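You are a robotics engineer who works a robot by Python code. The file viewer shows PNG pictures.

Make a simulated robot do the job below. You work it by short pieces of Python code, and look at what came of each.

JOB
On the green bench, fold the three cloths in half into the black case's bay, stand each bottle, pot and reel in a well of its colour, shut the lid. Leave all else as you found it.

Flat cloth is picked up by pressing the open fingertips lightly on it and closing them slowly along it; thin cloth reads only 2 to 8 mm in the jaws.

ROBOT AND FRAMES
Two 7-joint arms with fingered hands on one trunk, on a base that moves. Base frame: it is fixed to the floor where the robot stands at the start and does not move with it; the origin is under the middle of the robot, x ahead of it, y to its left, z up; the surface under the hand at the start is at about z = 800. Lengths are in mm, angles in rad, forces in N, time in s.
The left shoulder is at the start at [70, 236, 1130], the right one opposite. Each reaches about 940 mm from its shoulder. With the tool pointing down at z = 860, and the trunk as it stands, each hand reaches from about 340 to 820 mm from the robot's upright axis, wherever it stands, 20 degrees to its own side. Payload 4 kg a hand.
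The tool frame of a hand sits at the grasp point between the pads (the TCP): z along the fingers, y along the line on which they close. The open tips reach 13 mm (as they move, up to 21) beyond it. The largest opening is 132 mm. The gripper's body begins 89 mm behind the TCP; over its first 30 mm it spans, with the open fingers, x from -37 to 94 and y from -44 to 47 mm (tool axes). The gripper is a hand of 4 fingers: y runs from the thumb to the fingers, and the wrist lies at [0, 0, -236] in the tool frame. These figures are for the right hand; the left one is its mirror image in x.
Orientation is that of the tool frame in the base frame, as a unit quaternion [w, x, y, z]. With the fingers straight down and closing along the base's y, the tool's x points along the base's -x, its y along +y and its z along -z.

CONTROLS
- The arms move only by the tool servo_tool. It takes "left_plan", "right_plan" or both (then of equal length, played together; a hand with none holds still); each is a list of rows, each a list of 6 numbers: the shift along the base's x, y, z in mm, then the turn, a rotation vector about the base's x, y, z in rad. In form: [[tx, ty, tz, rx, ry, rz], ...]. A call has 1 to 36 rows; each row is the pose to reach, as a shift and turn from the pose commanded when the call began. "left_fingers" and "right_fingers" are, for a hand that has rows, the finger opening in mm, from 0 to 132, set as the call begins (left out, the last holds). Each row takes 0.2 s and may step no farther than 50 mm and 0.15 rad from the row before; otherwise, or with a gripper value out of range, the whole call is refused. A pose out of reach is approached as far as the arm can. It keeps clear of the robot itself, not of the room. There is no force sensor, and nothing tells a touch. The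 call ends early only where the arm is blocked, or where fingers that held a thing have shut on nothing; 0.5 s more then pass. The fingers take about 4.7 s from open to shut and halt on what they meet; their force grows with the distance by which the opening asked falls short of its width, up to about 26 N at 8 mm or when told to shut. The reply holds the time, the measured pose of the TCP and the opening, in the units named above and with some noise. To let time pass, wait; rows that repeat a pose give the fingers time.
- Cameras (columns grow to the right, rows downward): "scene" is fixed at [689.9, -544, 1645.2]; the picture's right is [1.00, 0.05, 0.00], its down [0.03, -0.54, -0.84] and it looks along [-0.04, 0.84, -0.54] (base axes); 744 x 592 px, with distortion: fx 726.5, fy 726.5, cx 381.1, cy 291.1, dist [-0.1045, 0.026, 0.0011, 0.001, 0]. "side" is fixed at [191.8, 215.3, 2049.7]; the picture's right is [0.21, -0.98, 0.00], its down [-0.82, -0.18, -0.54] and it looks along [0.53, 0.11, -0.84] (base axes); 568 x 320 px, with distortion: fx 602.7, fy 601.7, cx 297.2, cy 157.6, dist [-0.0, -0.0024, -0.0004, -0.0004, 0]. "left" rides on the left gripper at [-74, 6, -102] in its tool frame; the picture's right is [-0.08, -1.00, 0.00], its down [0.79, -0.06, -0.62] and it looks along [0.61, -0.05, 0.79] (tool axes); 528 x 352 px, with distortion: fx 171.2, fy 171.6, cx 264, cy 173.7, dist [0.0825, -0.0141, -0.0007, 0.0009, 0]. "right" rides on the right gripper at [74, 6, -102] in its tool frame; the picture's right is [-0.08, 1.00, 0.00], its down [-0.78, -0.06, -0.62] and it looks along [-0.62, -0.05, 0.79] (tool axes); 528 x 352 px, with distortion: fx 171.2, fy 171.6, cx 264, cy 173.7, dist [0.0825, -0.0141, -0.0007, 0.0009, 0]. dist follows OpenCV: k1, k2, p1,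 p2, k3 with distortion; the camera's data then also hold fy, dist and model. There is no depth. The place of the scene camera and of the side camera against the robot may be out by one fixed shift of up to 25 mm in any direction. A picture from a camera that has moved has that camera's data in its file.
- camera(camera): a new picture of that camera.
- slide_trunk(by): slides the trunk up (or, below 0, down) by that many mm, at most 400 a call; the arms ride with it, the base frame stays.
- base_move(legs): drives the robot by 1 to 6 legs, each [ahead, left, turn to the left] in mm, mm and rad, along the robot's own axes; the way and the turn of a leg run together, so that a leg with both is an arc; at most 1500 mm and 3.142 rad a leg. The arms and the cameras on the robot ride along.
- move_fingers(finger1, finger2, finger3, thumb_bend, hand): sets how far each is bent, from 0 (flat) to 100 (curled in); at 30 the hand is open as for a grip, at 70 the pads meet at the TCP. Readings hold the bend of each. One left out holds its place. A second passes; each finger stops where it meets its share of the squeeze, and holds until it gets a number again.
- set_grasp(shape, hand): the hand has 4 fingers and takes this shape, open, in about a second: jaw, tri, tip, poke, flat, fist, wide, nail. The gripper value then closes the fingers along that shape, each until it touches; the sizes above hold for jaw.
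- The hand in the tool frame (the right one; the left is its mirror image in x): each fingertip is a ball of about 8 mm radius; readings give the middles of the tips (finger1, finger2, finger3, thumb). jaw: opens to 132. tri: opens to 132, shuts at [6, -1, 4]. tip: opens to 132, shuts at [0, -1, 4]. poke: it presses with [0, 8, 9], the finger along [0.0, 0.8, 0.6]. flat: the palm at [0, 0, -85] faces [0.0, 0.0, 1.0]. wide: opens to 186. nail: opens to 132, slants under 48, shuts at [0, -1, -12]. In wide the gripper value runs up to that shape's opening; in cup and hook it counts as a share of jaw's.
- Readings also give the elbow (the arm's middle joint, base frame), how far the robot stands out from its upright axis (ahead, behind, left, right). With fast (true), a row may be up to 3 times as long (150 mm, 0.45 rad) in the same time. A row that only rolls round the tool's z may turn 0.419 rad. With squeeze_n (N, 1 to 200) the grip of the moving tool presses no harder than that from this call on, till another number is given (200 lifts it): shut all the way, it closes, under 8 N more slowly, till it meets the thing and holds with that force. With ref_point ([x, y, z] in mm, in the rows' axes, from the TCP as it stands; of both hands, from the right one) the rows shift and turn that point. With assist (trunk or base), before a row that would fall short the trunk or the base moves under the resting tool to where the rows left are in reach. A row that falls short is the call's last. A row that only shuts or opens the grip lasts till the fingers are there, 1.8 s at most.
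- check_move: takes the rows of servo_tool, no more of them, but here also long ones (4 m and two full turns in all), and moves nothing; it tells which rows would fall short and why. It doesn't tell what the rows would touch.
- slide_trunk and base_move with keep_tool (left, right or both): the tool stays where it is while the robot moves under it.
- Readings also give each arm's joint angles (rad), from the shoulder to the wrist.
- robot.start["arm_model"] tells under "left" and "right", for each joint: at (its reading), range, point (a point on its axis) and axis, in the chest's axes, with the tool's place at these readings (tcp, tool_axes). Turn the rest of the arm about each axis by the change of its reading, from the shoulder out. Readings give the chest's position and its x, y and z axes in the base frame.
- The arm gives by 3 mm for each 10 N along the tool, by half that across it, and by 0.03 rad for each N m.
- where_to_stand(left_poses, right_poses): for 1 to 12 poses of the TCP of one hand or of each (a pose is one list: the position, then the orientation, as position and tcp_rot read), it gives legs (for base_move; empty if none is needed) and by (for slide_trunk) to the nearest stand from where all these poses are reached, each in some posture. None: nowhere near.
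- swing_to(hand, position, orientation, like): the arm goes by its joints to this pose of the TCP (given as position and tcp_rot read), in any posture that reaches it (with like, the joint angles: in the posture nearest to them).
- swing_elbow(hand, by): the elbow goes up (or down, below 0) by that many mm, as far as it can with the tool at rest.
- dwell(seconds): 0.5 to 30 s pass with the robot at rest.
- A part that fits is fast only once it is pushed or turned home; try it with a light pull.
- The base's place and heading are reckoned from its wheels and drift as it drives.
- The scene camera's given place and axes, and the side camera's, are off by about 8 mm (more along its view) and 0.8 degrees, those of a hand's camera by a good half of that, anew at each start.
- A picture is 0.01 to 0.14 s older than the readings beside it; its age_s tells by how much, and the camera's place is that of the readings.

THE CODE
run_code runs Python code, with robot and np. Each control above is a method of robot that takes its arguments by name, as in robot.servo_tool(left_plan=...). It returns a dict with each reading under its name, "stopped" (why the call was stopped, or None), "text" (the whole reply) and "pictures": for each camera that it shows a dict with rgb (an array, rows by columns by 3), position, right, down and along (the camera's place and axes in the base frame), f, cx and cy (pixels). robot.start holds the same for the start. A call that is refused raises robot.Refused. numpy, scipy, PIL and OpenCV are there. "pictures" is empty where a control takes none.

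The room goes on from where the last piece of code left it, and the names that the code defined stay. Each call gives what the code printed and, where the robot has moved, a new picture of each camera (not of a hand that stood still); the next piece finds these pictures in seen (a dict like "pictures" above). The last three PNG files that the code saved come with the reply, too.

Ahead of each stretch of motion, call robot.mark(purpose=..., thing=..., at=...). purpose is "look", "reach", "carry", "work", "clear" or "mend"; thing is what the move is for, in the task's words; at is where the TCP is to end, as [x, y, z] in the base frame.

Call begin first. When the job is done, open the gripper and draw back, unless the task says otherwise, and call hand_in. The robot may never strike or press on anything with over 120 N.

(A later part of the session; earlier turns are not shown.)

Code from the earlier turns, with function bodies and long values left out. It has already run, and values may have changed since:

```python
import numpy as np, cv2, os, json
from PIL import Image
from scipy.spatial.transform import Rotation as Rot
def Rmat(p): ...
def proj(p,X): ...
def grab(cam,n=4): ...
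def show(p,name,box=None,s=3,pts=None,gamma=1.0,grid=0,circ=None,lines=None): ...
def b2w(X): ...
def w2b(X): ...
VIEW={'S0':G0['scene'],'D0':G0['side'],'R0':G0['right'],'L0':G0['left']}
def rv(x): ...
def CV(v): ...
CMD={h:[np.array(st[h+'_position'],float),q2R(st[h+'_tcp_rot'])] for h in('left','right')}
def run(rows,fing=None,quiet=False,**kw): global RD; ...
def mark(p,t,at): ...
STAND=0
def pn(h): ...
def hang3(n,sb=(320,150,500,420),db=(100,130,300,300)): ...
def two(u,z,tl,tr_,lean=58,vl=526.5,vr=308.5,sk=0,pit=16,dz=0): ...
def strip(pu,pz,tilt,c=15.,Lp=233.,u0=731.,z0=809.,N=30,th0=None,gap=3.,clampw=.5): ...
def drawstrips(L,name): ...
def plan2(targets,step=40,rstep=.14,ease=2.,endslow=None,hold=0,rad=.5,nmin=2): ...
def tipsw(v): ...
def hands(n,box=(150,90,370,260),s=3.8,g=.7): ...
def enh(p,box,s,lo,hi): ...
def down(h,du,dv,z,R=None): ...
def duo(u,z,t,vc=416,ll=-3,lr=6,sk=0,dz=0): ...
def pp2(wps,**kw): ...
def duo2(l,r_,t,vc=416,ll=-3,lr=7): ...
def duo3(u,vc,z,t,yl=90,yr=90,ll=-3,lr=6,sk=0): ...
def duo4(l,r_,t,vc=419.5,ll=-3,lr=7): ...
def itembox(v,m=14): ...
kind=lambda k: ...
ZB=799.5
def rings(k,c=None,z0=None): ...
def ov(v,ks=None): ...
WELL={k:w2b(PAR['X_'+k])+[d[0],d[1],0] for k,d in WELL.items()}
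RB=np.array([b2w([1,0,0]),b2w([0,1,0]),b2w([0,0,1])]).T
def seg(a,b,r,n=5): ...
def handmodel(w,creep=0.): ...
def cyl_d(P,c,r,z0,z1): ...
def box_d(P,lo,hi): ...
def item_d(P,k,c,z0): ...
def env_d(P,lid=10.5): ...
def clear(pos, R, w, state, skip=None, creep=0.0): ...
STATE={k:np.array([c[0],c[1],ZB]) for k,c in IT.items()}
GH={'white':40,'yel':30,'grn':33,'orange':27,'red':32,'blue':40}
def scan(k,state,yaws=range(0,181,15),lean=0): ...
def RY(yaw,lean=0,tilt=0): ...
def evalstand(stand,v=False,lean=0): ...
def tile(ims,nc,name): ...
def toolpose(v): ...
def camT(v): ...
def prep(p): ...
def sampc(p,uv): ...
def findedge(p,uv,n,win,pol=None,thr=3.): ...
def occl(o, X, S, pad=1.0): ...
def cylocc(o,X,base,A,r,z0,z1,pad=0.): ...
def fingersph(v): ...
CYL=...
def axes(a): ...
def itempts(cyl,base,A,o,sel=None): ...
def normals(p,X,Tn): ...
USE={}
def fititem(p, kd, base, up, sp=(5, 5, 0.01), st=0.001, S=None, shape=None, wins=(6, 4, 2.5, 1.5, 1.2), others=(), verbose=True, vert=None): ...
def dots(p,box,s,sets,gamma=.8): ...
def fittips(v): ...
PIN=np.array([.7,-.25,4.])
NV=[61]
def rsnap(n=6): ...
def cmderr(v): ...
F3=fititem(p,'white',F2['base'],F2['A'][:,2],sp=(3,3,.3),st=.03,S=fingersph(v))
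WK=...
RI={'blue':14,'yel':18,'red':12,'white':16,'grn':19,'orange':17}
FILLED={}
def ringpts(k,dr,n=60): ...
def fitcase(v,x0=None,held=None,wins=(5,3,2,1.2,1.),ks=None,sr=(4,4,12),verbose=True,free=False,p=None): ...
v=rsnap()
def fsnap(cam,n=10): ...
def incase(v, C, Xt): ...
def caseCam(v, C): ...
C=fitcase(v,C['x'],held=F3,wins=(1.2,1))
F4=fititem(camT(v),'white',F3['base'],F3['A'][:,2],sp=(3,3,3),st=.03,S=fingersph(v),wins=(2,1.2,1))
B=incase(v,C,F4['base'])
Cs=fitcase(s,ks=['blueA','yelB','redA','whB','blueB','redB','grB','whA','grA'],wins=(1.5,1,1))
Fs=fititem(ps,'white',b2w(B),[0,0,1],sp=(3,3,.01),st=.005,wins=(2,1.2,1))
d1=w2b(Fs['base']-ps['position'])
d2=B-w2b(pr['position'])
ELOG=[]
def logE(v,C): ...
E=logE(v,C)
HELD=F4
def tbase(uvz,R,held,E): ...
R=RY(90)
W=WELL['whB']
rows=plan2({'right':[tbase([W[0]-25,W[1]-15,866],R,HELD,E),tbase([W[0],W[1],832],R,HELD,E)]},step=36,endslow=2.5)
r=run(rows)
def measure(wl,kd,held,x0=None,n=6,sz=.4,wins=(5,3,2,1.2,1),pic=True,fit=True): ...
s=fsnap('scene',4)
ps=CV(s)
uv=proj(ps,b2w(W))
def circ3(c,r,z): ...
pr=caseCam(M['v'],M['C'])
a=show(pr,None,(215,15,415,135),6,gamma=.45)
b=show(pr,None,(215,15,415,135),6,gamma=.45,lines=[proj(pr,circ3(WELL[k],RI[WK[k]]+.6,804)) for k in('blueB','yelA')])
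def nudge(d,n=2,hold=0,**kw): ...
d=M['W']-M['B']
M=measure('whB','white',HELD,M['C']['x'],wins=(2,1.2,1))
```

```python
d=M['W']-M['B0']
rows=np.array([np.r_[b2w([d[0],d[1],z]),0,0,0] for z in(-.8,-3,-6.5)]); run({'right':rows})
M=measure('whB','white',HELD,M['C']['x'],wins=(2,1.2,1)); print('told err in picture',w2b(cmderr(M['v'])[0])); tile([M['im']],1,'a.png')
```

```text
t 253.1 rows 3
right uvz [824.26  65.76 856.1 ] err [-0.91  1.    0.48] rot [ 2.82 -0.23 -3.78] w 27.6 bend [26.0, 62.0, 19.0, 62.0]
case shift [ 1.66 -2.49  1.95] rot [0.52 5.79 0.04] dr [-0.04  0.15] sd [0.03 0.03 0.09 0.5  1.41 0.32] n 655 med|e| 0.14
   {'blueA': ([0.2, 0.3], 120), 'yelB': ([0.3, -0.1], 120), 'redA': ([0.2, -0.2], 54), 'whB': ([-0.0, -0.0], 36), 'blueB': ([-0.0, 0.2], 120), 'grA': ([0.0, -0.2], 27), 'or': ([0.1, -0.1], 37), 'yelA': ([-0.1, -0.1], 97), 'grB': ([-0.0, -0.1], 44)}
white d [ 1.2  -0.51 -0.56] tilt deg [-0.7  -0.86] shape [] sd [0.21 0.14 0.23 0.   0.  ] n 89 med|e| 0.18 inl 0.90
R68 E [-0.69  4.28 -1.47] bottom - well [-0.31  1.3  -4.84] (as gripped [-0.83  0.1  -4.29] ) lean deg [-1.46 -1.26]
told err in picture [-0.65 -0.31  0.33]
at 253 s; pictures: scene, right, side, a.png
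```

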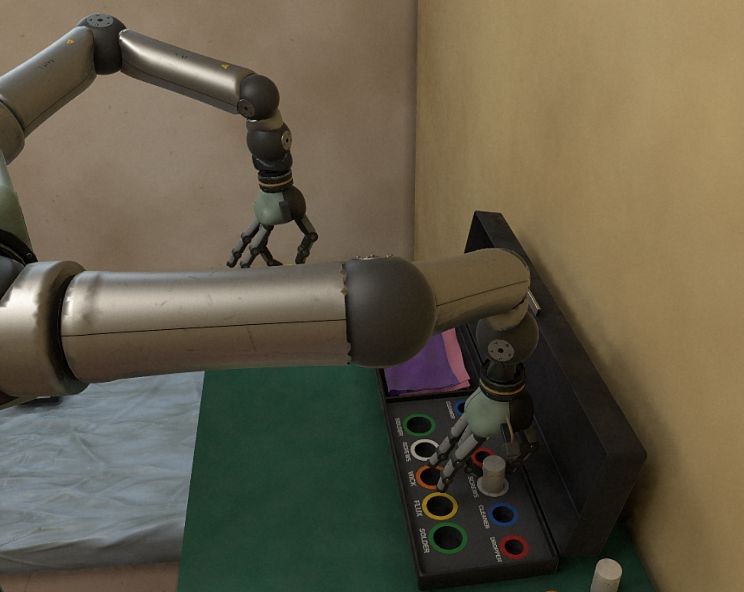

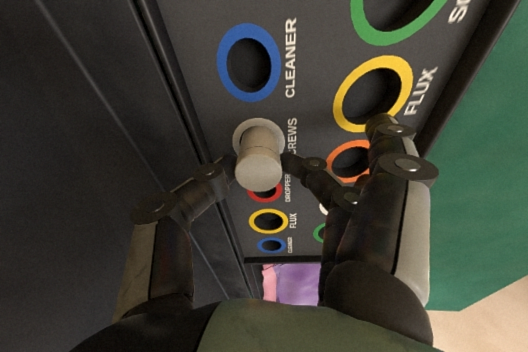

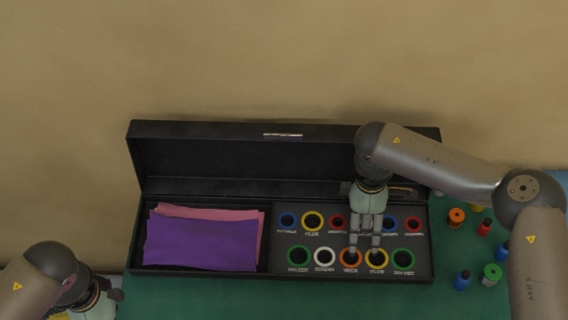

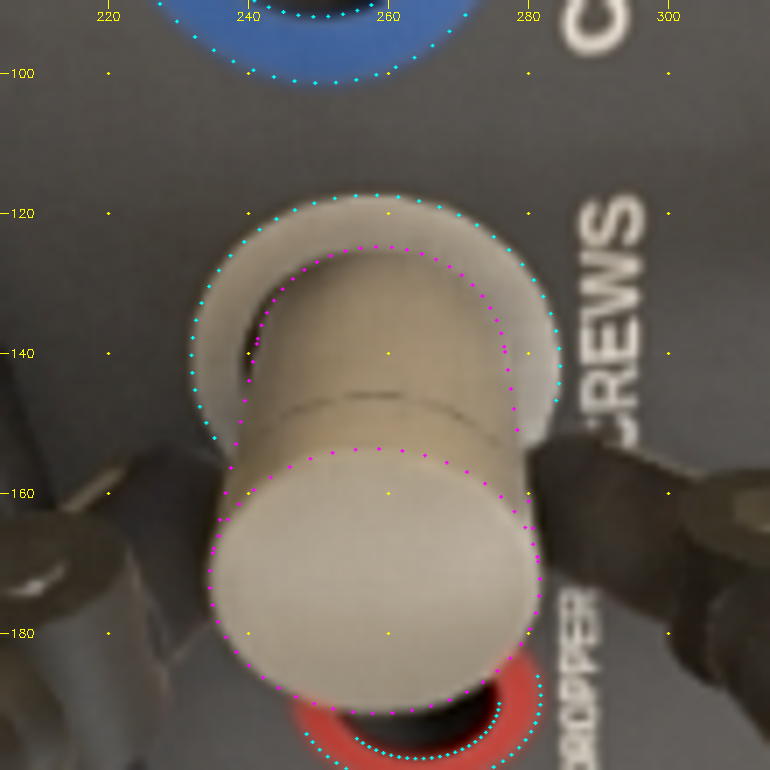

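```python
def seat(M,zb=804.3):
    d=M['W']-M['B0']; dz=zb-M['B0'][2]; n=3 if dz>-15 else 4
    rows=np.array([np.r_[b2w([d[0]*.7,d[1]*.7,dz*s]),0,0,0] for s in ([.35,.8,1] if n==3 else [.2,.55,.87,1])]); return run({'right':rows})
def topcheck(v,C,kd,held):
    sv=USE.get(kd); USE[kd]={(len(CYL[kd])-1,'top')}
    F=fititem(camT(v),kd,held['base'],held['A'][:,2],sp=(3,3,.01),st=1e-4,S=fingersph(v),wins=(3,1.5,1),verbose=False)
    if sv is None: USE.pop(kd)
    else: USE[kd]=sv
    d=F['base']-held['base']; print('top moved in hand',d,'med %.2f'%np.median(abs(F['e']))); return d
seat(M)
M=measure('whB','white',HELD,M['C']['x'],wins=(2,1.2,1),fit=False); d=topcheck(M['v'],M['C'],'white',HELD); ims=[M['im']]
def release(w,thing):
    mark('clear',thing,CMD['right'][0]+[0,0,40]); return run({'right':np.zeros((1,6))},{'right':w})
def goover(k,yaw,thing,E,lean=0,zt=None,w=None,zup=None):
    R=RY(yaw,lean); c=STATE[k]; kd=kind(k); zt=zt or ZB+CYL[kd][-1][2]+15; P0,R0=CMD['right']; tp=lambda u,v,z:(b2w([u,v,z])-R@PIN-E,R)
    here=w2b(P0+E+R0@PIN); zu=zup or max(zt,here[2]+40)+12; dv=np.array([c[0]-here[0],c[1]-here[1]]); dv/=np.linalg.norm(dv)
    way=[(P0+[0,0,zu-here[2]],R0),tp(c[0]-dv[0]*12,c[1]-dv[1]*12,max(zu,zt+12)),tp(c[0],c[1],zt)]
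    rows=plan2({'right':way},step=40,rad=[18,25],ease=1.8); return rows,tp(c[0],c[1],ZB+GH[kd])[0]
def pathclear(rows,w,E,state,creep=0,skip=None,held=None,nsub=3):
    P0,R0=CMD['right']; rr=np.r_[np.zeros((1,6)),rows['right']]; best={}
    for i in range(len(rr)-1):
        for t in np.linspace(0,1,nsub+1)[1:]:
            q=rr[i]*(1-t)+rr[i+1]*t; R=rv(q[3:])@R0; pos=w2b(P0+q[:3]+E); D=clear(pos,R,w,state,skip,creep)
            if held is not None:
                r_=held['cyl'][0][0]; a=np.linspace(0,2*np.pi,16,endpoint=False); Q=pos+(held['base']+np.c_[r_*np.cos(a),r_*np.sin(a),0*a]@held['A'].T)@(RB.T@R).T
                for k,d in env_d(Q).items():
                    if k!='bench': D['held-'+k]=d.min()
                for k,c in state.items():
                    if k!=skip: D['held-'+k]=item_d(Q,k,c,c[2]).min()
            for k,d in D.items():
                if d<best.get(k,(1e9,))[0]: best[k]=(round(float(d),1),i)
    o=sorted(best.items(),key=lambda kv:kv[1][0])[:6]; print('clear',o); return dict(best)
if abs(M['B0'][2]-804.3)<1.5 and np.linalg.norm(d)<1.5:
    release(44,'white pot'); FILLED['whB']=804.; STATE['white1']=np.r_[WELL['whB'][:2],804.]
    v=rsnap(3); ims.append(show(VIEW[v],None,(205,90,315,200),7,gamma=.8))
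    EP=b2w([-.3,3.5,-1.5]); rows,at=goover('blue2',90,'blue bottle',EP); cl=pathclear(rows,44,EP,STATE)
    if min(d for d,_ in cl.values())>2:
        mark('reach','blue bottle',at); run(rows); v=rsnap(); ims.append(show(VIEW[v],None,(205,90,315,200),7,gamma=.7,grid=10))
tile(ims,3,'a.png')
```

```text
t 254.1 rows 3
right uvz [825.08  65.83 843.2 ] err [-0.67  1.14  1.11] rot [ 2.82 -0.23 -3.78] w 27.6 bend [26.0, 62.0, 19.0, 61.0]
case shift [ 1.26 -1.95  1.96] rot [-0.13  6.39 -0.46] dr [-0.06  0.16] sd [0.03 0.03 0.08 0.47 1.35 0.31] n 645 med|e| 0.17
   {'blueA': ([0.2, 0.2], 120), 'yelB': ([0.2, -0.1], 120), 'redA': ([0.2, -0.1], 85), 'whB': ([-0.0, -0.0], 28), 'blueB': ([-0.1, 0.2], 120), 'or': ([0.1, -0.1], 28), 'yelA': ([-0.0, -0.1], 91), 'grB': ([-0.0, -0.1], 42)}
R69 E [-0.01  3.96 -0.65] bottom - well [  0.47  -0.26 -17.  ] (as gripped [  0.47  -0.26 -17.  ] ) lean deg [-0.77 -0.44]
top moved in hand [-0.51 -0.   -0.  ] med 0.13
t 255.8 rows 1
right uvz [825.1   65.32 842.3 ] err [-0.65  0.63  0.21] rot [ 2.82 -0.23 -3.78] w 43.2 bend [4.0, 57.0, 1.0, 57.0]
clear [('white1', (6.1, 0)), ('rim', (7.7, 0)), ('foam', (8.4, 0)), ('lid', (11.6, 0)), ('blue2', (17.0, 9)), ('bench', (30.9, 0))]
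t 258.9 rows 10
right uvz [ 697.78 -140.41  887.1 ] err [-0.39  0.97  0.1 ] rot [ 1.29 -1.52 -0.96] w 43.2 bend [4.0, 57.0, 1.0, 57.0]
at 259 s; pictures: scene, right, side
```

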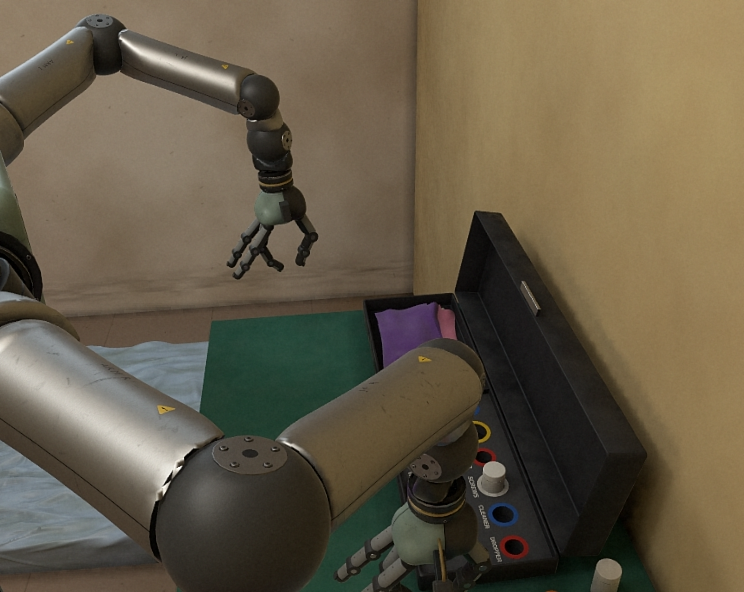

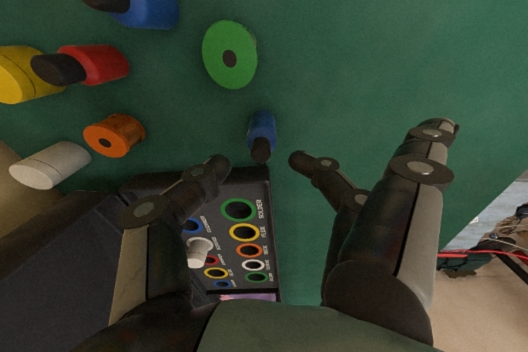

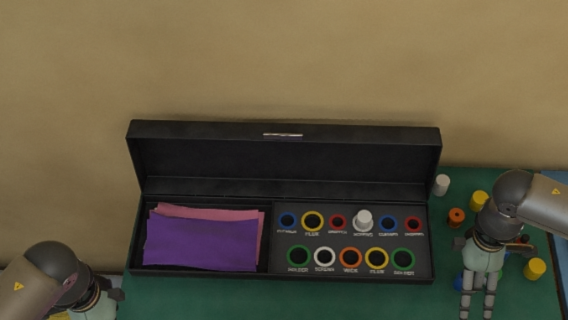

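```python
C=fitcase(v); E=logE(v,C); print(v,'E',w2b(E)); pc=caseCam(v,C); S=fingersph(v); Rt,t=toolpose(v)
def intoolpt(v,C,Xb):
    Rt,t=toolpose(v); return Rt.T@(C['tf'](b2w(Xb))-t)
b0=intoolpt(v,C,STATE['blue2']); up=intoolpt(v,C,STATE['blue2']+[0,0,1])-b0; p=camT(v); print(b0,up)
F=fititem(p,'blue',b0,up,S=S)
F=fititem(p,'blue',F['base'],up,S=S,shape=[([(0,0)],2),([(0,2),(1,1)],4),([(1,0)],2),([(1,2)],3)],wins=(3,2,1.2,1)); print(F['base'],F['cyl'],incase(v,C,F['base']))
tile([show(p,None,(230,100,295,175),11,gamma=.55,grid=10),dots(p,(230,100,295,175),11,[(F['uv'],(255,0,255))],gamma=.55)],2,'a.png')
show(p,'b.png',(0,0,270,200),5,gamma=.6,grid=20)
```

```text
case shift [ 1.   -0.17  2.31] rot [ 2.77  3.28 -0.46] dr [ 0.13 -0.47] sd [0.15 0.32 0.33 0.7  0.93 0.57] n 998 med|e| 0.12
   {'blueA': ([-0.2, -0.3], 109), 'yelB': ([-0.0, -0.0], 120), 'redA': ([0.4, -0.2], 71), 'whB': ([-0.1, -0.2], 42), 'blueB': ([-0.0, 0.3], 56), 'grA': ([-0.0, 0.1], 120), 'whA': ([0.0, 0.0], 120), 'or': ([-0.0, 0.0], 120), 'yelA': ([-0.0, -0.1], 120), 'grB': ([-0.0, 0.0], 120)}
R71 E [ 0.19  2.28 -2.  ]
[-0.53  0.73 85.5 ] [ 0.   -0.01 -1.  ]
blue d [-1.49  0.34 -0.  ] tilt deg [ 0.02 -0.03] shape [] sd [0.12 0.08 0.01 0.   0.  ] n 121 med|e| 0.31 inl 0.70
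blue d [ 0.66 -0.03 -0.  ] tilt deg [0.02 0.  ] shape [ 0.13 -1.82 -0.7   0.21] sd [0.24 0.08 0.01 0.   0.   0.1  0.57 0.09 0.5 ] n 132 med|e| 0.24 inl 0.81
[ 0.3   1.04 85.5 ] [[14.13  0.   46.18]
 [ 8.3  46.18 67.21]] [ 697.81 -139.41  799.5 ]
at 259 s; pictures: a.png, b.png
```

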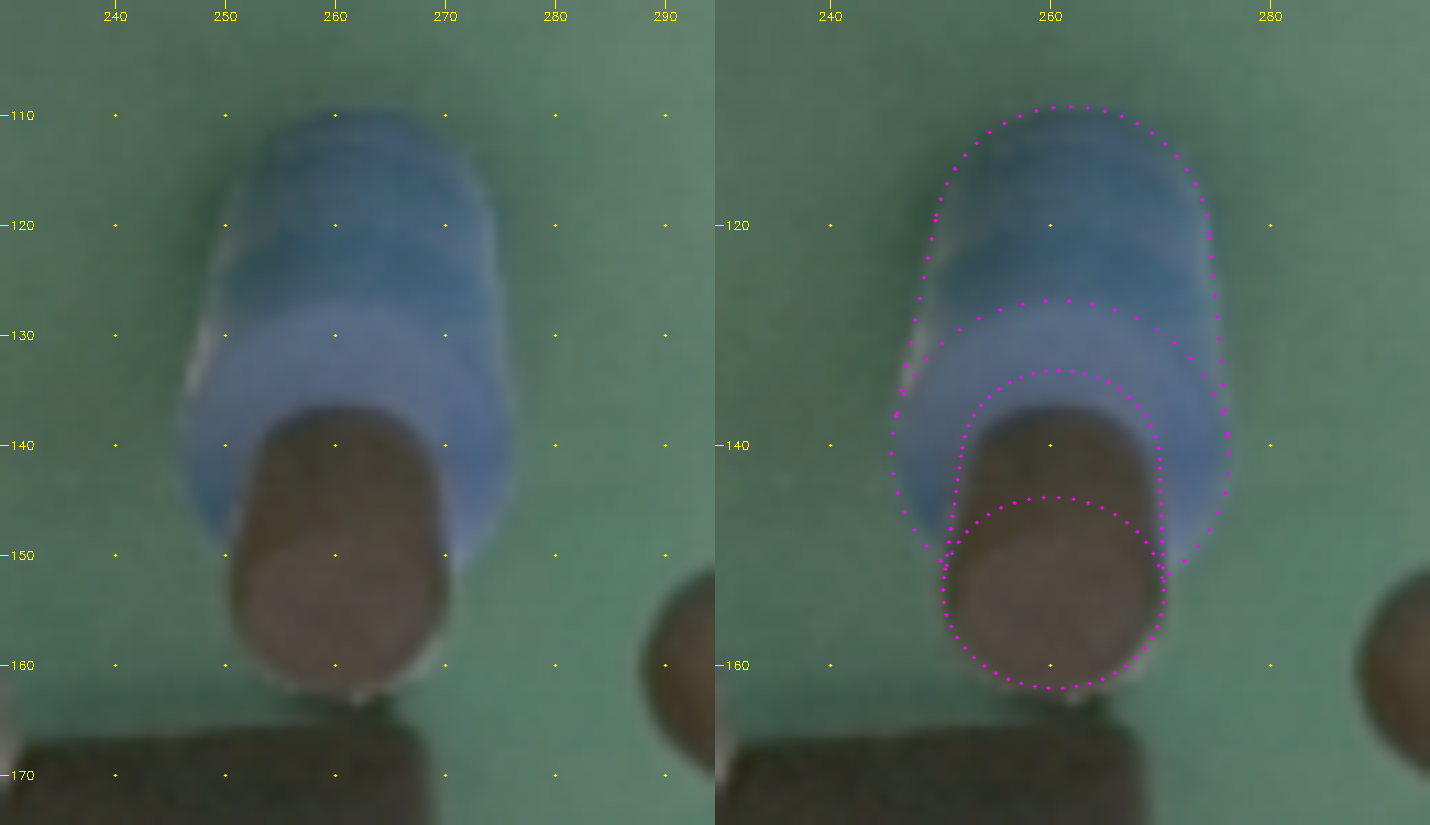

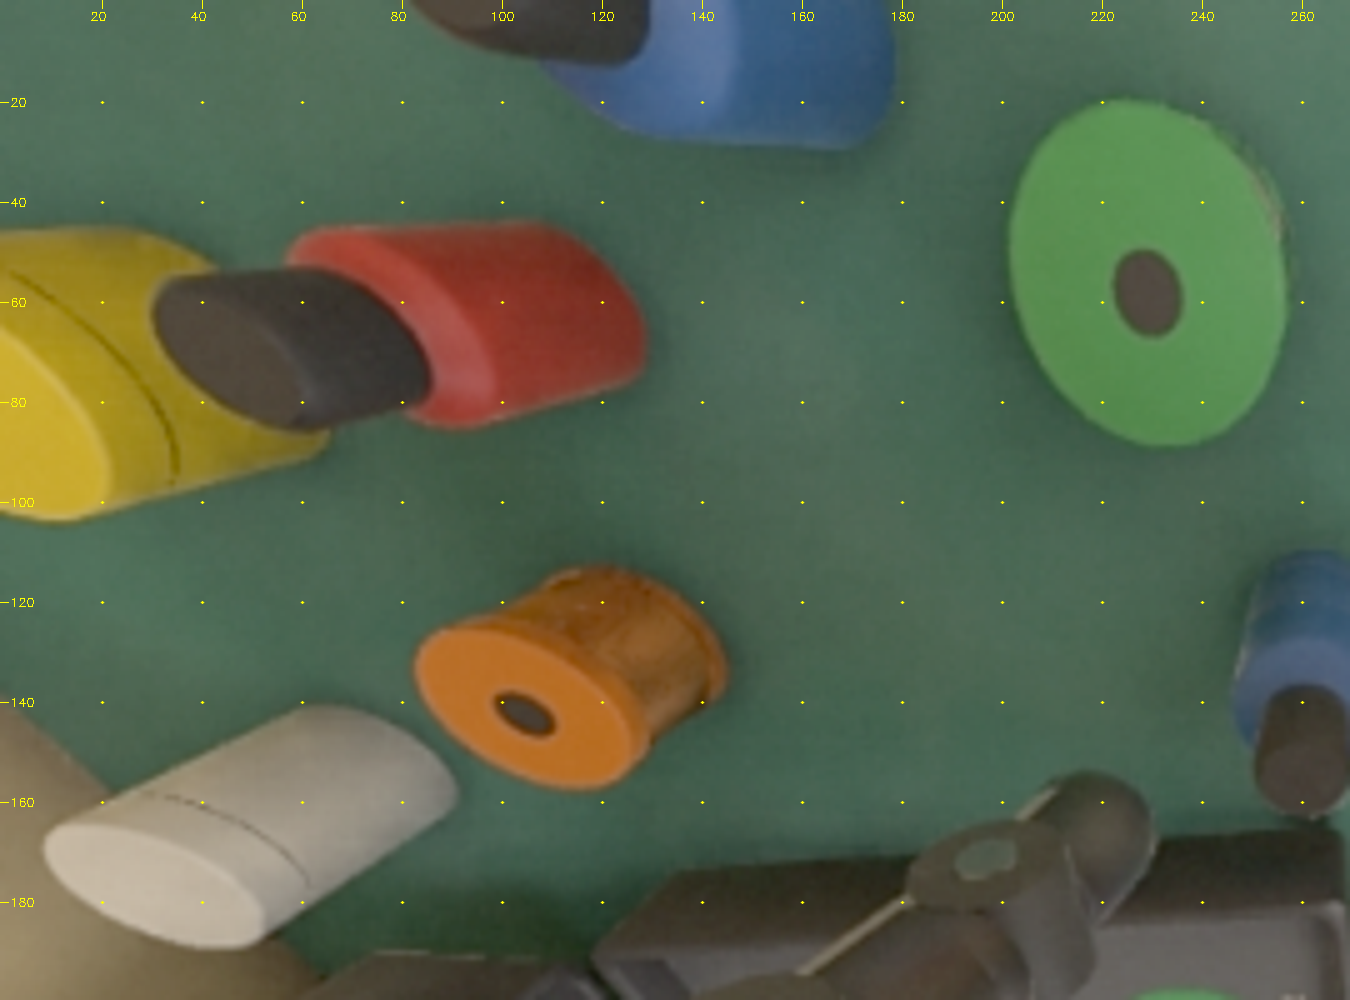

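```python
CYL['blue']=[(14.12,0,46.2),(7.9,52,68)]
F=fititem(p,'blue',F['base'],up,S=S,shape=[([(0,2)],2),([(1,1)],3),([(1,0)],1),([(1,2)],3)],wins=(2,1.2,1)); print(F['base'],F['cyl'])
CYL['blue']=[tuple(c) for c in F['cyl']]; GH['blue']=38
def neighbours(v,C,k):
    Rt,t=toolpose(v); out=[]
    for j,c in STATE.items():
        if j!=k and np.linalg.norm(c[:2]-STATE[k][:2])<110: out.append((intoolpt(v,C,c),Rt.T,CYL[kind(j)]))
    return out
def pick(k,v,F,thing,sq=8,tol=1.6,oth=()):
    kd=kind(k); Rt,t=toolpose(v); up=F['A'][:,2]; dW=Rt@(F['base']+GH[kd]*up-PIN); P0,R=CMD['right']
    rows=plan2({'right':[(P0+dW*[1,1,.35],R),(P0+dW,R)]},step=18,ease=1.5); mark('reach',thing,P0+dW); run(rows)
    v1=rsnap(); Rt1,t1=toolpose(v1); mv=lambda X:Rt1.T@(Rt@X+t-t1); b1=mv(F['base']); up1=Rt1.T@Rt@up; oth=[(mv(b),Rt1.T@Rt@A,c) for b,A,c in oth]
    F1=fititem(camT(v1),kd,b1,up1,sp=(1.5,1.5,.4),S=fingersph(v1),wins=(3,1.5,1),others=oth); off=F1['base']+GH[kd]*up1-PIN; print('offset at pinch',off)
    ims=[dots(camT(v1),(220,105,300,215),7,[(F1['uv'],(255,0,255))],gamma=.65)]
    if np.hypot(*off[:2])>tol: tile(ims,2,'a.png'); print('NOT closing'); return None
    return close(k,F1,sq,ims,oth)
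def close(k,F1,sq,ims,oth=()):
    global HELD,VG
    kd=kind(k); r=run({'right':np.zeros((1,6))},{'right':0},squeeze_n=sq); v2=rsnap(8)
    F2=fititem(camT(v2),kd,F1['base'],F1['A'][:,2],sp=(1.5,1.5,.2),st=.02,S=fingersph(v2),wins=(3,1.5,1),others=oth); print('held',F2['base'],F2['A'][:,2])
    ims.append(dots(camT(v2),(220,105,300,215),7,[(F2['uv'],(255,0,255))],gamma=.65)); tile(ims,2,'a.png'); HELD=F2; VG=v2; return F2
pick('blue2',v,F,'blue bottle',sq=6)
```

```text
blue d [-0.01 -0.    0.  ] tilt deg [0.02 0.  ] shape [-0.01  0.12  0.38 -0.81] sd [0.15 0.07 0.01 0.   0.   0.46 0.42 0.08 0.38] n 155 med|e| 0.17 inl 0.87
[ 0.31  1.03 85.5 ] [[14.12  0.   46.19]
 [ 8.28 52.12 67.19]]
t 260.0 rows 4
right uvz [ 697.35 -139.93  843.5 ] err [ 0.13  0.94 -0.  ] rot [ 1.29 -1.52 -0.96] w 43.2 bend [4.0, 57.0, 1.0, 57.0]
blue d [-0.08  0.24 -1.9 ] tilt deg [-0.  0.] shape [] sd [0.2  0.06 0.31 0.   0.  ] n 141 med|e| 0.17 inl 0.91
offset at pinch [0.17 0.83 1.73]
t 261.7 rows 1
right uvz [ 697.21 -140.21  843.6 ] err [-0.02  0.66  0.1 ] rot [ 1.29 -1.52 -3.78] w 24.5 bend [15.0, 63.0, 12.0, 62.0]
blue d [ 0.39 -1.08  1.49] tilt deg [ 0.22 -0.11] shape [] sd [0.21 0.12 0.43 0.   0.  ] n 138 med|e| 0.21 inl 0.89
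held [ 0.49 -0.32 42.24] [ 0.   -0.01 -1.  ]
at 262 s; pictures: scene, right, side, a.png
```

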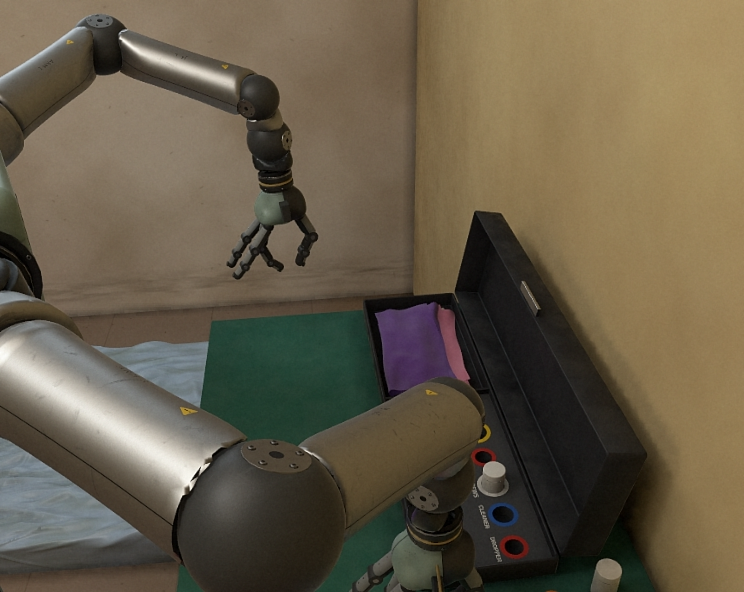

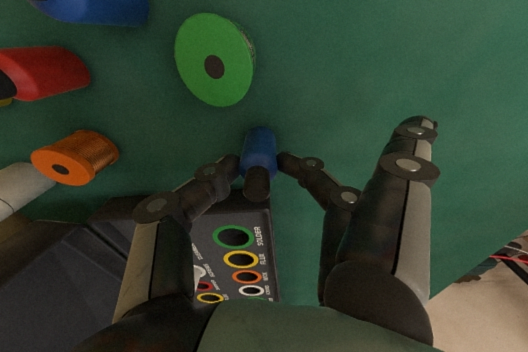

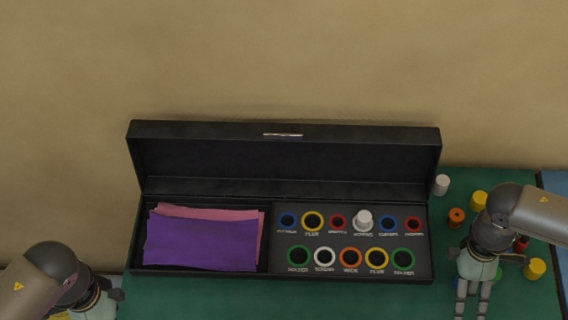

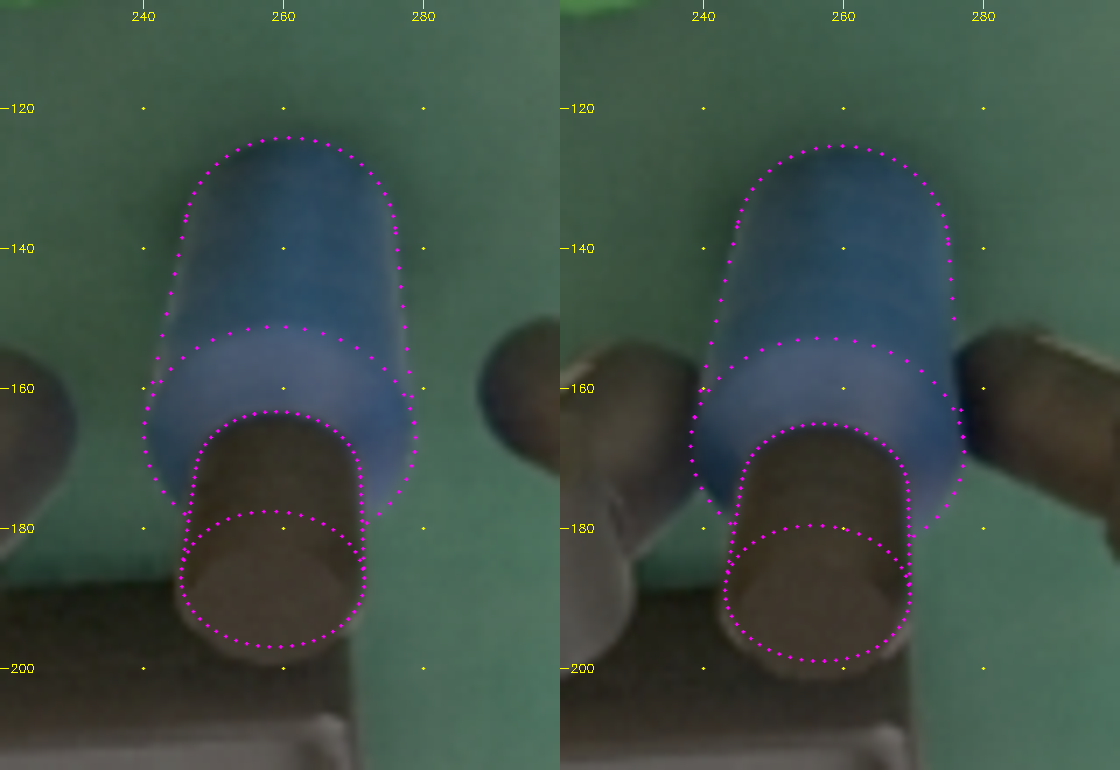

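```python
def fitmulti(views,kd,base,up,sp=(5,5,.01),st=.001,shape=None,wins=(3,2,1.2,1),verbose=True,cyl=None):
    # views: list of dict(p=camera in the common frame,S=spheres,oth=[...],use=set or None, w=weight)
    A0=axes(np.array(up,float)); base=np.array(base,float); cyl0=np.array(CYL[kd] if cyl is None else cyl,float); shape=shape or []
    def un(x):
        cyl=cyl0.copy()
        for (ids,s),d in zip(shape,x[5:]):
            for ij in ids: cyl[ij]+=d
        return cyl,base+A0@x[:3],rv(A0@[x[3],x[4],0])@A0
    sig=np.r_[sp,st,st,[s for _,s in shape]]; x=np.zeros(len(sig))
    for win in wins:
        cyl,b,A=un(x); D=[]
        for V in views:
            p=V['p']; o=p['position']; X,Tn,tag=itempts(cyl,b,A,o); use=V.get('use') or USE.get(kd); vis=np.array([use is None or t in use for t in tag])
            for i,(r,z0,z1) in enumerate(cyl):
                ii=np.where(vis&np.array([t[0]!=i for t in tag]))[0]
                if len(ii): vis[ii]&=~cylocc(o,X[ii],b,A,r+(.8 if z1-z0>6 and r<10 else 0),z0+.3,z1-.3+(3 if r<10 else 0),0)
            if V.get('S') is not None: vis&=~occl(o,X,V['S'],1.5)
            for (ob,oA,oc) in V.get('oth',()):
                for r,z0,z1 in oc: vis&=~cylocc(o,X,ob,oA,r,z0,z1,1.5)
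            uv,n=normals(p,X,Tn); d,ok,g=findedge(p,uv,n,win); ok&=vis; D.append((p,ok,(uv+n*d[:,None])[ok],n[ok],np.clip(g[ok]/12,.3,1)*V.get('w',1),vis))
        err=lambda x:np.concatenate([((proj(p,itempts(*un(x),p['position'])[0][ok])-E)*n).sum(1) for p,ok,E,n,_,_ in D]); w0=np.concatenate([d[4] for d in D])
        for it in range(3):
            e=err(x); J=np.array([(err(x+np.eye(len(x))[i]*min(sig[i],1)*.01)-e)/(min(sig[i],1)*.01) for i in range(len(x))]).T
            w=w0/.35/np.sqrt(1+(e/(.35*max(1,win/1.5)))**2); Jw=np.r_[J*w[:,None],np.diag(1/sig)]; x=x-np.linalg.lstsq(Jw*sig,np.r_[e*w,x/sig],rcond=None)[0]*sig
    cyl,b,A=un(x); e=err(x); sd=np.sqrt(np.diag(np.linalg.inv((Jw*sig).T@(Jw*sig))))*sig
    if verbose: print(kd,'d',x[:3],'tilt',np.degrees(x[3:5]),'shape',x[5:],'sd',sd[:3],sd[5:],'n',len(e),'med|e| %.2f'%np.median(abs(e)),'inl %.2f'%np.mean(abs(e)<.6))
    uvs=[proj(d[0],itempts(cyl,b,A,d[0]['position'])[0][d[5]]) for d in D]
    return dict(base=b,A=A,cyl=cyl,uv=uvs[0],uvs=uvs,x=x,e=e)
def fititem(p,kd,base,up,sp=(5,5,.01),st=.001,S=None,shape=None,wins=(6,4,2.5,1.5,1.2),others=(),verbose=True):
    return fitmulti([dict(p=p,S=S,oth=others)],kd,base,up,sp,st,shape,wins,verbose)
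def camIn(v,vref):  # camera of v and its finger spheres in the tool frame of vref
    Rt,t=toolpose(vref); p=CV(v); prep(VIEW[v]); q=dict(p); q['position']=Rt.T@(p['position']-t); q['right'],q['down'],q['along']=Rmat(p)@Rt
    R1,t1=toolpose(v); S=fingersph(v); S[:,:3]=(t1+S[:,:3]@R1.T-t)@Rt; return dict(p=q,S=S)
USE['blue']={(0,'bot'),(0,'side'),(0,'top'),(1,'bot'),(1,'side')}
C71=fitcase('R71',verbose=False); C72=fitcase('R72',verbose=False); print(intoolpt('R71',C71,STATE['blue2']),intoolpt('R72',C72,STATE['blue2']))
sh=[([(0,0)],.5),([(0,2)],2),([(1,1)],3),([(1,0)],1)]
for sz in(.01,3):
    J=fitmulti([camIn('R71','R72'),camIn('R72','R72')],'blue',[.8,.6,42.0],up,sp=(2,2,sz),shape=sh); print(J['base'],J['cyl'].tolist())
    G=fitmulti([camIn('R73','R73')],'blue',J['base'],up,sp=(2,2,1.5),st=.02,cyl=J['cyl']); print('  held',G['base'],G['A'][:,2])
tile([dots(camT('R72'),(220,105,300,215),7,[(J['uvs'][1],(255,0,255))],gamma=.65),dots(camT('R73'),(220,105,300,215),7,[(G['uv'],(255,0,255))],gamma=.65)],2,'a.png')
```

```text
[-0.53  0.73 85.5 ] [ 0.16  0.35 43.47]
blue d [ 0.25  0.07 -0.  ] tilt [-0.03  0.02] shape [ 0.19 -2.2  -2.24 -0.12] sd [0.17 0.05 0.01] [0.06 0.31 0.27 0.05] n 236 med|e| 0.26 inl 0.78
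[ 0.55  0.67 42.  ] [[14.309462692925646, 0.0, 43.98446715315239], [8.164650439356683, 49.88587089139007, 67.19111402572469]]
blue d [ 0.12 -1.03  0.21] tilt [0.23 1.03] shape [] sd [0.19 0.1  0.38] [] n 112 med|e| 0.18 inl 0.94
  held [ 0.43 -0.35 41.8 ] [-0.02 -0.01 -1.  ]
blue d [ 3.12 -0.31 -7.64] tilt [-0.02  0.02] shape [0.63 1.14 1.56 0.2 ] sd [0.34 0.07 0.79] [0.08 0.41 0.44 0.06] n 243 med|e| 0.23 inl 0.92
[-2.32  0.33 49.64] [[14.754897669584414, 0.0, 47.32676248228945], [8.48428624396304, 53.68013951890651, 67.19111402572469]]
blue d [ 0.38 -1.1   1.23] tilt [0.13 0.17] shape [] sd [0.21 0.11 0.44] [] n 104 med|e| 0.17 inl 0.92
  held [-2.7  -0.77 48.42] [-0.   -0.01 -1.  ]
at 262 s; pictures: a.png
```

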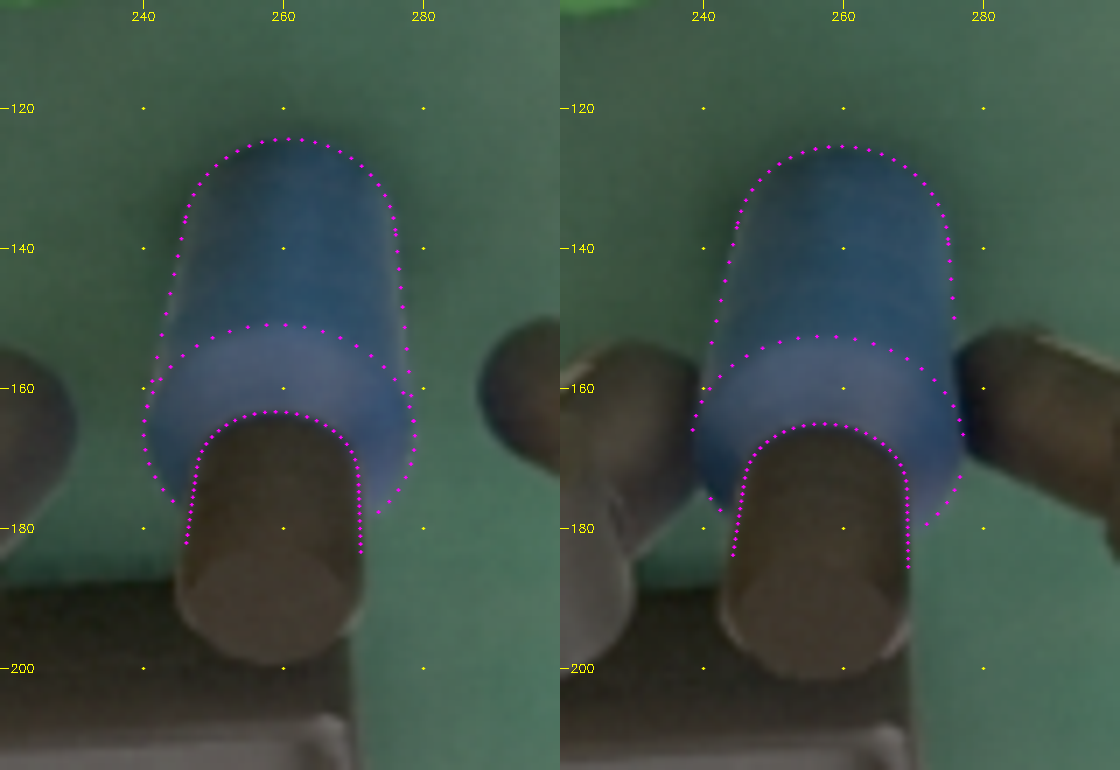

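```python
for v_ in('R71','R72','R73'): print(v_,w2b(VIEW[v_]['tcp']),w2b(Rot.from_matrix(VIEW[v_]['Rt']@CMD['right'][1].T).as_rotvec())*1e3)
C73=fitcase('R73',verbose=False)
for v_,C_ in(('R71',C71),('R72',C72),('R73',C73)): print(v_,w2b(C_['x'][:3]),w2b(C_['x'][3:6]),incase(v_,C_,np.zeros(3)))
J=fitmulti([camIn('R72','R72')],'blue',[.8,.6,43.5],up,sp=(2,2,.01),shape=sh); print(J['base'],J['cyl'].tolist())
G=fitmulti([camIn('R73','R73')],'blue',J['base'],up,sp=(2,2,1.5),st=.02,cyl=J['cyl']); print('  held',G['base'],G['A'][:,2])
```

```text
R71 [ 697.75 -141.53  887.16] [ 0.33  0.8  -2.57]
R72 [ 697.4  -140.95  843.48] [ 0.76  2.03 -2.37]
R73 [ 697.22 -141.26  843.72] [ 1.28  1.51 -2.8 ]
R71 [ 1.   -0.17  2.31] [ 2.77  3.28 -0.46] [ 698.36 -139.1   885.  ]
R72 [ 0.9  -0.41  0.66] [ 4.47  5.14 -0.1 ] [ 698.2  -138.36  842.97]
R73 [ 0.8  -0.64  2.9 ] [ 2.72  4.62 -0.71] [ 698.14 -138.48  840.98]
blue d [-0.13  0.19 -0.  ] tilt [-0.01  0.01] shape [-0.01 -0.67 -0.17 -0.04] sd [0.18 0.06 0.01] [0.07 0.3  0.29 0.06] n 120 med|e| 0.15 inl 0.95
[ 0.93  0.79 43.5 ] [[14.107419975443442, 0.0, 45.52089836260249], [8.241524093765278, 51.95475714177438, 67.19111402572469]]
blue d [ 0.53 -1.14  1.  ] tilt [0.18 0.13] shape [] sd [0.19 0.1  0.36] [] n 115 med|e| 0.16 inl 0.97
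  held [ 0.4  -0.35 42.5 ] [-0.   -0.01 -1.  ]
at 262 s; pictures: none, as the robot has not moved
```

```python
CYL['blue']=[tuple(c) for c in J['cyl']]; HELD=G
def Eat(uv):
    P=np.array([e[0][:2] for e in ELOG]); Ee=np.array([e[1] for e in ELOG]); w=1/(np.linalg.norm(P-uv[:2],axis=1)**2+25**2)**1.5; return b2w(w@Ee/w.sum())
def carry(k,wl,thing,yaw=90,lean=0,zc=852,hov=6.5,via=None,Epick=None):
    P0,R0=CMD['right']; R=RY(yaw,lean); W=WELL[wl]; E=Eat(W); E0=Epick if Epick is not None else b2w([0,2.5,-2]); here=w2b(P0+E0+R0@HELD['base']); dv=W[:2]-here[:2]; dv/=np.linalg.norm(dv)
    way=[(P0+[0,0,zc+6-here[2]],R0)]+[tbase(q,Rq,HELD,E) for q,Rq in (via or [])]+[tbase([W[0]-dv[0]*4,W[1]-dv[1]*4,zc+4],R,HELD,E),tbase([W[0],W[1],822.1+hov],R,HELD,E)]
    rows=plan2({'right':way},step=38,rad=[16]+[.5]*len(via or [])+[20],ease=1.8,endslow=2.5); cl=pathclear(rows,2*RI[kind(k)]-3,E,STATE,creep=1,skip=k,held=HELD)
    return rows,tbase([W[0],W[1],805],R,HELD,E)[0],cl
def measure(wl,kd,held,x0=None,n=8,sz=1.,wins=(4,2.5,1.2,1),fit=True,scene=True):
    v=rsnap(n); C=fitcase(v,x0 if x0 is not None else np.r_[b2w([1.3,-2,2]),0,0,0],held=held,wins=wins,verbose=False); E=logE(v,C); W=WELL[wl]+np.r_[C['per'][wl][0]*.5 if wl in C['per'] else [0,0],0]
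    B0=incase(v,C,held['base']); print(v,'E',w2b(E),'servo',w2b(cmderr(v)[0]),'case',w2b(C['x'][:3]),w2b(C['x'][3:6]),'n',len(C['E']),'| as gripped',B0-W); out=dict(v=v,C=C,B0=B0,W=W,E=E); sets=[(C['uv'],(0,255,255))]; ims=[]
    if fit:
        F=fititem(camT(v),kd,held['base'],held['A'][:,2],sp=(.8,.8,sz),st=.012,S=fingersph(v),wins=(2,1.2,1)); B=incase(v,C,F['base']); ax=incase(v,C,F['base']+F['A'][:,2])-B
        print('   hand fit',B-W,'lean deg',np.degrees(ax[:2])); out.update(F=F,B=B); sets.append((F['uv'],(255,0,255)))
        if scene:
            s=fsnap('scene',12); Rt,t=toolpose(v); pr=caseCam(v,C); ps=CV(s); ps=dict(ps,**{q:PS0[q] for q in('position','right','down','along')})
            Hs=handmodel(2*RI[kd],1); Hs[:,:3]=b2w(np.array([incase(v,C,q) for q in Hs[:,:3]])); Hs[-5:-2,3]=12
            oth=[(b2w([*WELL[w_][:2],z]),np.eye(3),CYL[WK[w_]]) for w_,z in FILLED.items()]
            G=fitmulti([dict(p=ps,S=Hs,oth=oth,use={(0,'bot'),(0,'side'),(1,'side') if kd in('grn','orange') else (0,'side')})],kd,b2w(B),b2w(ax),sp=(1.5,1.5,.01),st=.003,wins=(1.5,1,1),verbose=False)
            print('   scene - hand',w2b(G['base'])-B,'n',len(G['e']),'med %.2f'%np.median(abs(G['e']))); uv=proj(ps,b2w(W)); ims=[dots(ps,(uv[0]-35,uv[1]-55,uv[0]+35,uv[1]+22),10,[(G['uv'],(255,0,255))],gamma=.55)]
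    out['ims']=[dots(CV(v),(205,100,315,210),7,sets,gamma=.7)]+ims; return out
PS0=caseCam('S60',fitcase('S60',verbose=False,wins=(1.5,1,1)))
rows,at,cl=carry('blue2','blueB','blue bottle')
mark('carry','blue bottle',at); r=run(rows)
M=measure('blueB','blue',HELD); tile(M['ims'],2,'a.png')
```

```text
clear [('held-foam', (6.5, 9)), ('held-rim', (24.2, 5)), ('held-white1', (26.1, 9)), ('bench', (32.2, 0)), ('rim', (33.1, 9)), ('lid', (33.1, 9))]
t 264.1 rows 10
right uvz [826.1    8.31 872.3 ] err [-0.49  1.55 -0.26] rot [-2.82  0.23 -3.78] w 24.5 bend [16.0, 63.0, 25.0, 62.0]
R74 E [ 0.6   4.5  -0.58] servo [-0.26  0.35 -0.16] case [ 0.78 -2.09  0.57] [-0.51  3.39  0.56] n 767 | as gripped [0.93 0.26 7.36]
blue d [-0.1  -0.05  0.26] tilt [-0.23 -0.05] shape [] sd [0.16 0.1  0.33] [] n 114 med|e| 0.13 inl 0.91
   hand fit [0.98 0.16 7.62] lean deg [0.12 0.  ]
   scene - hand [ 0.06  0.56 -0.  ] n 36 med 0.10
at 264 s; pictures: scene, right, side, a.png
```

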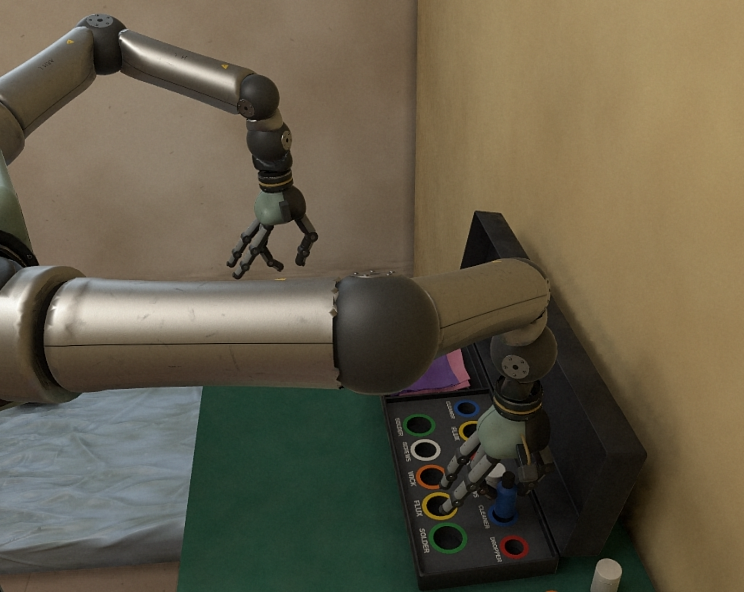

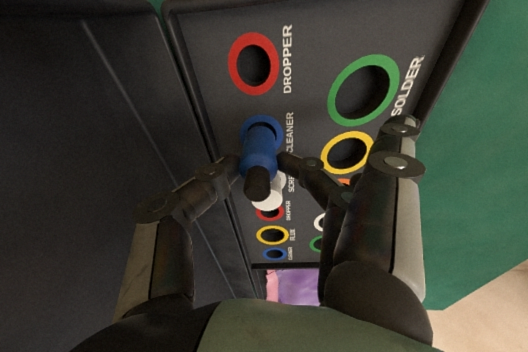

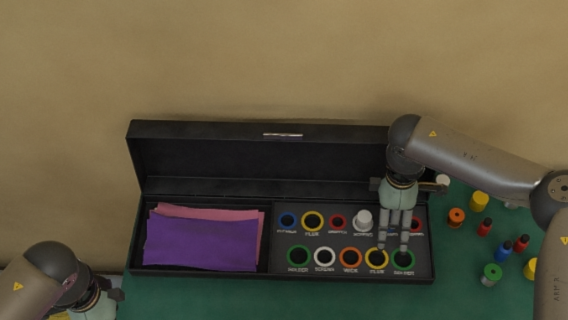

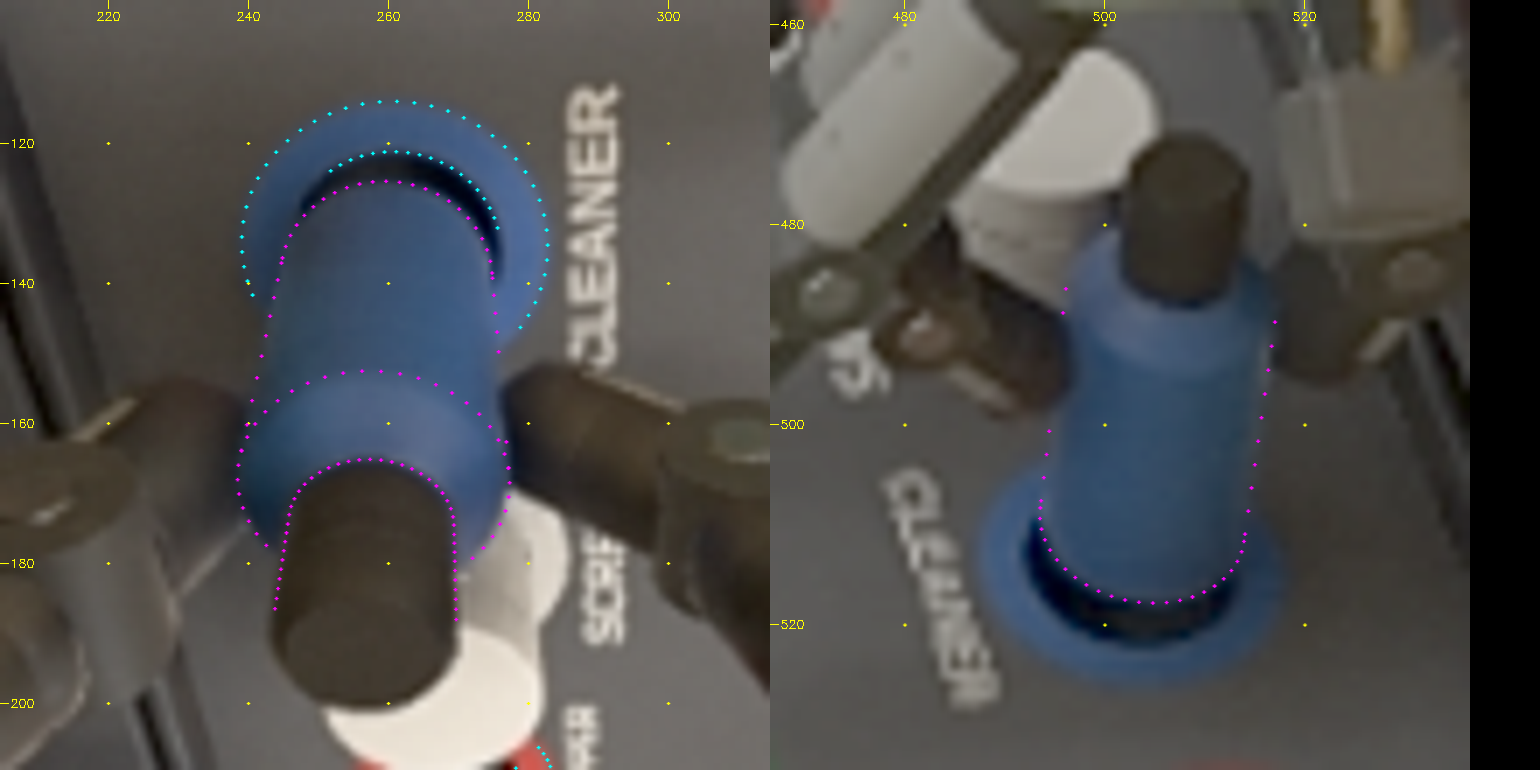

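```python
def slipcheck(v,kd,held):
    sv=USE.get(kd); USE[kd]=UPPER[kd]
    F=fititem(camT(v),kd,held['base'],held['A'][:,2],sp=(3,3,.01),st=1e-4,S=fingersph(v),wins=(3,1.5,1),verbose=False)
    if sv is None: USE.pop(kd)
    else: USE[kd]=sv
    d=F['base']-held['base']; print('   top moved in hand',d,'med %.2f'%np.median(abs(F['e']))); return d,F
UPPER={'white':{(0,'top')},'yel':{(0,'top')},'blue':{(0,'top'),(1,'bot'),(1,'side')},'red':{(0,'top'),(1,'bot'),(1,'side')},'grn':{(2,'top')},'orange':{(2,'top')}}
def enter(k,wl,M,off,depth=4.5,zb=805.2,auto=True):
    global HELD
    kd=kind(k); HELD=M.get('F',HELD); h=off[2]; zs=[-h*.45,-h+.8,-h-depth] if h>4.5 else [-h*.4,-h-depth*.35,-h-depth]
    run({'right':np.array([np.r_[b2w([-off[0],-off[1],z]),0,0,0] for z in zs])})
    M2=measure(wl,kd,HELD,M['C']['x'],n=5,wins=(2,1.2,1),fit=False); d,F=slipcheck(M2['v'],kd,HELD); ims=M2['ims']
    ok=np.linalg.norm(d)<.9 and M2['B0'][2]<822.1-depth+2
    if ok and auto:
        e=M2['W']-M2['B0']; dz=zb-M2['B0'][2]
        run({'right':np.array([np.r_[b2w([e[0]*.5,e[1]*.5,dz*s]),0,0,0] for s in (.35,.8,1)])})
        M2=measure(wl,kd,HELD,M2['C']['x'],n=5,wins=(2,1.2,1),fit=False); d,F=slipcheck(M2['v'],kd,HELD); ims+=M2['ims']
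        ok=np.linalg.norm(d)<1.5 and M2['B0'][2]<zb+1.6
    tile(ims,2,'b.png'); print('OK' if ok else 'NOT IN'); return ok,M2
ok,M2=enter('blue2','blueB',M,np.array([.9,-.25,8.1]))
```

```text
t 265.3 rows 3
right uvz [825.23   7.94 859.5 ] err [-0.46  0.93 -0.46] rot [-1.52 -1.29 -3.78] w 24.5 bend [16.0, 63.0, 25.0, 62.0]
R75 E [ 0.47  3.87 -1.37] servo [-0.29 -0.19  0.07] case [ 0.9  -1.97  1.61] [ 0.11  4.2  -0.14] n 690 | as gripped [ 0.04 -0.23 -5.77]
   top moved in hand [-0.02  0.03 -0.  ] med 0.11
t 266.8 rows 3
right uvz [825.35   8.03 849.4 ] err [-0.32  0.9   0.59] rot [-2.82  0.23 -3.78] w 24.5 bend [16.0, 63.0, 25.0, 62.0]
R76 E [ 0.27  4.27 -1.32] servo [-0.1  -0.22  0.83] case [ 1.32 -2.39  2.31] [ 0.72  4.66 -0.23] n 633 | as gripped [ -0.17   0.26 -16.87]
   top moved in hand [-0.26  0.07 -0.  ] med 0.17
OK
at 267 s; pictures: scene, right, side, b.png
```

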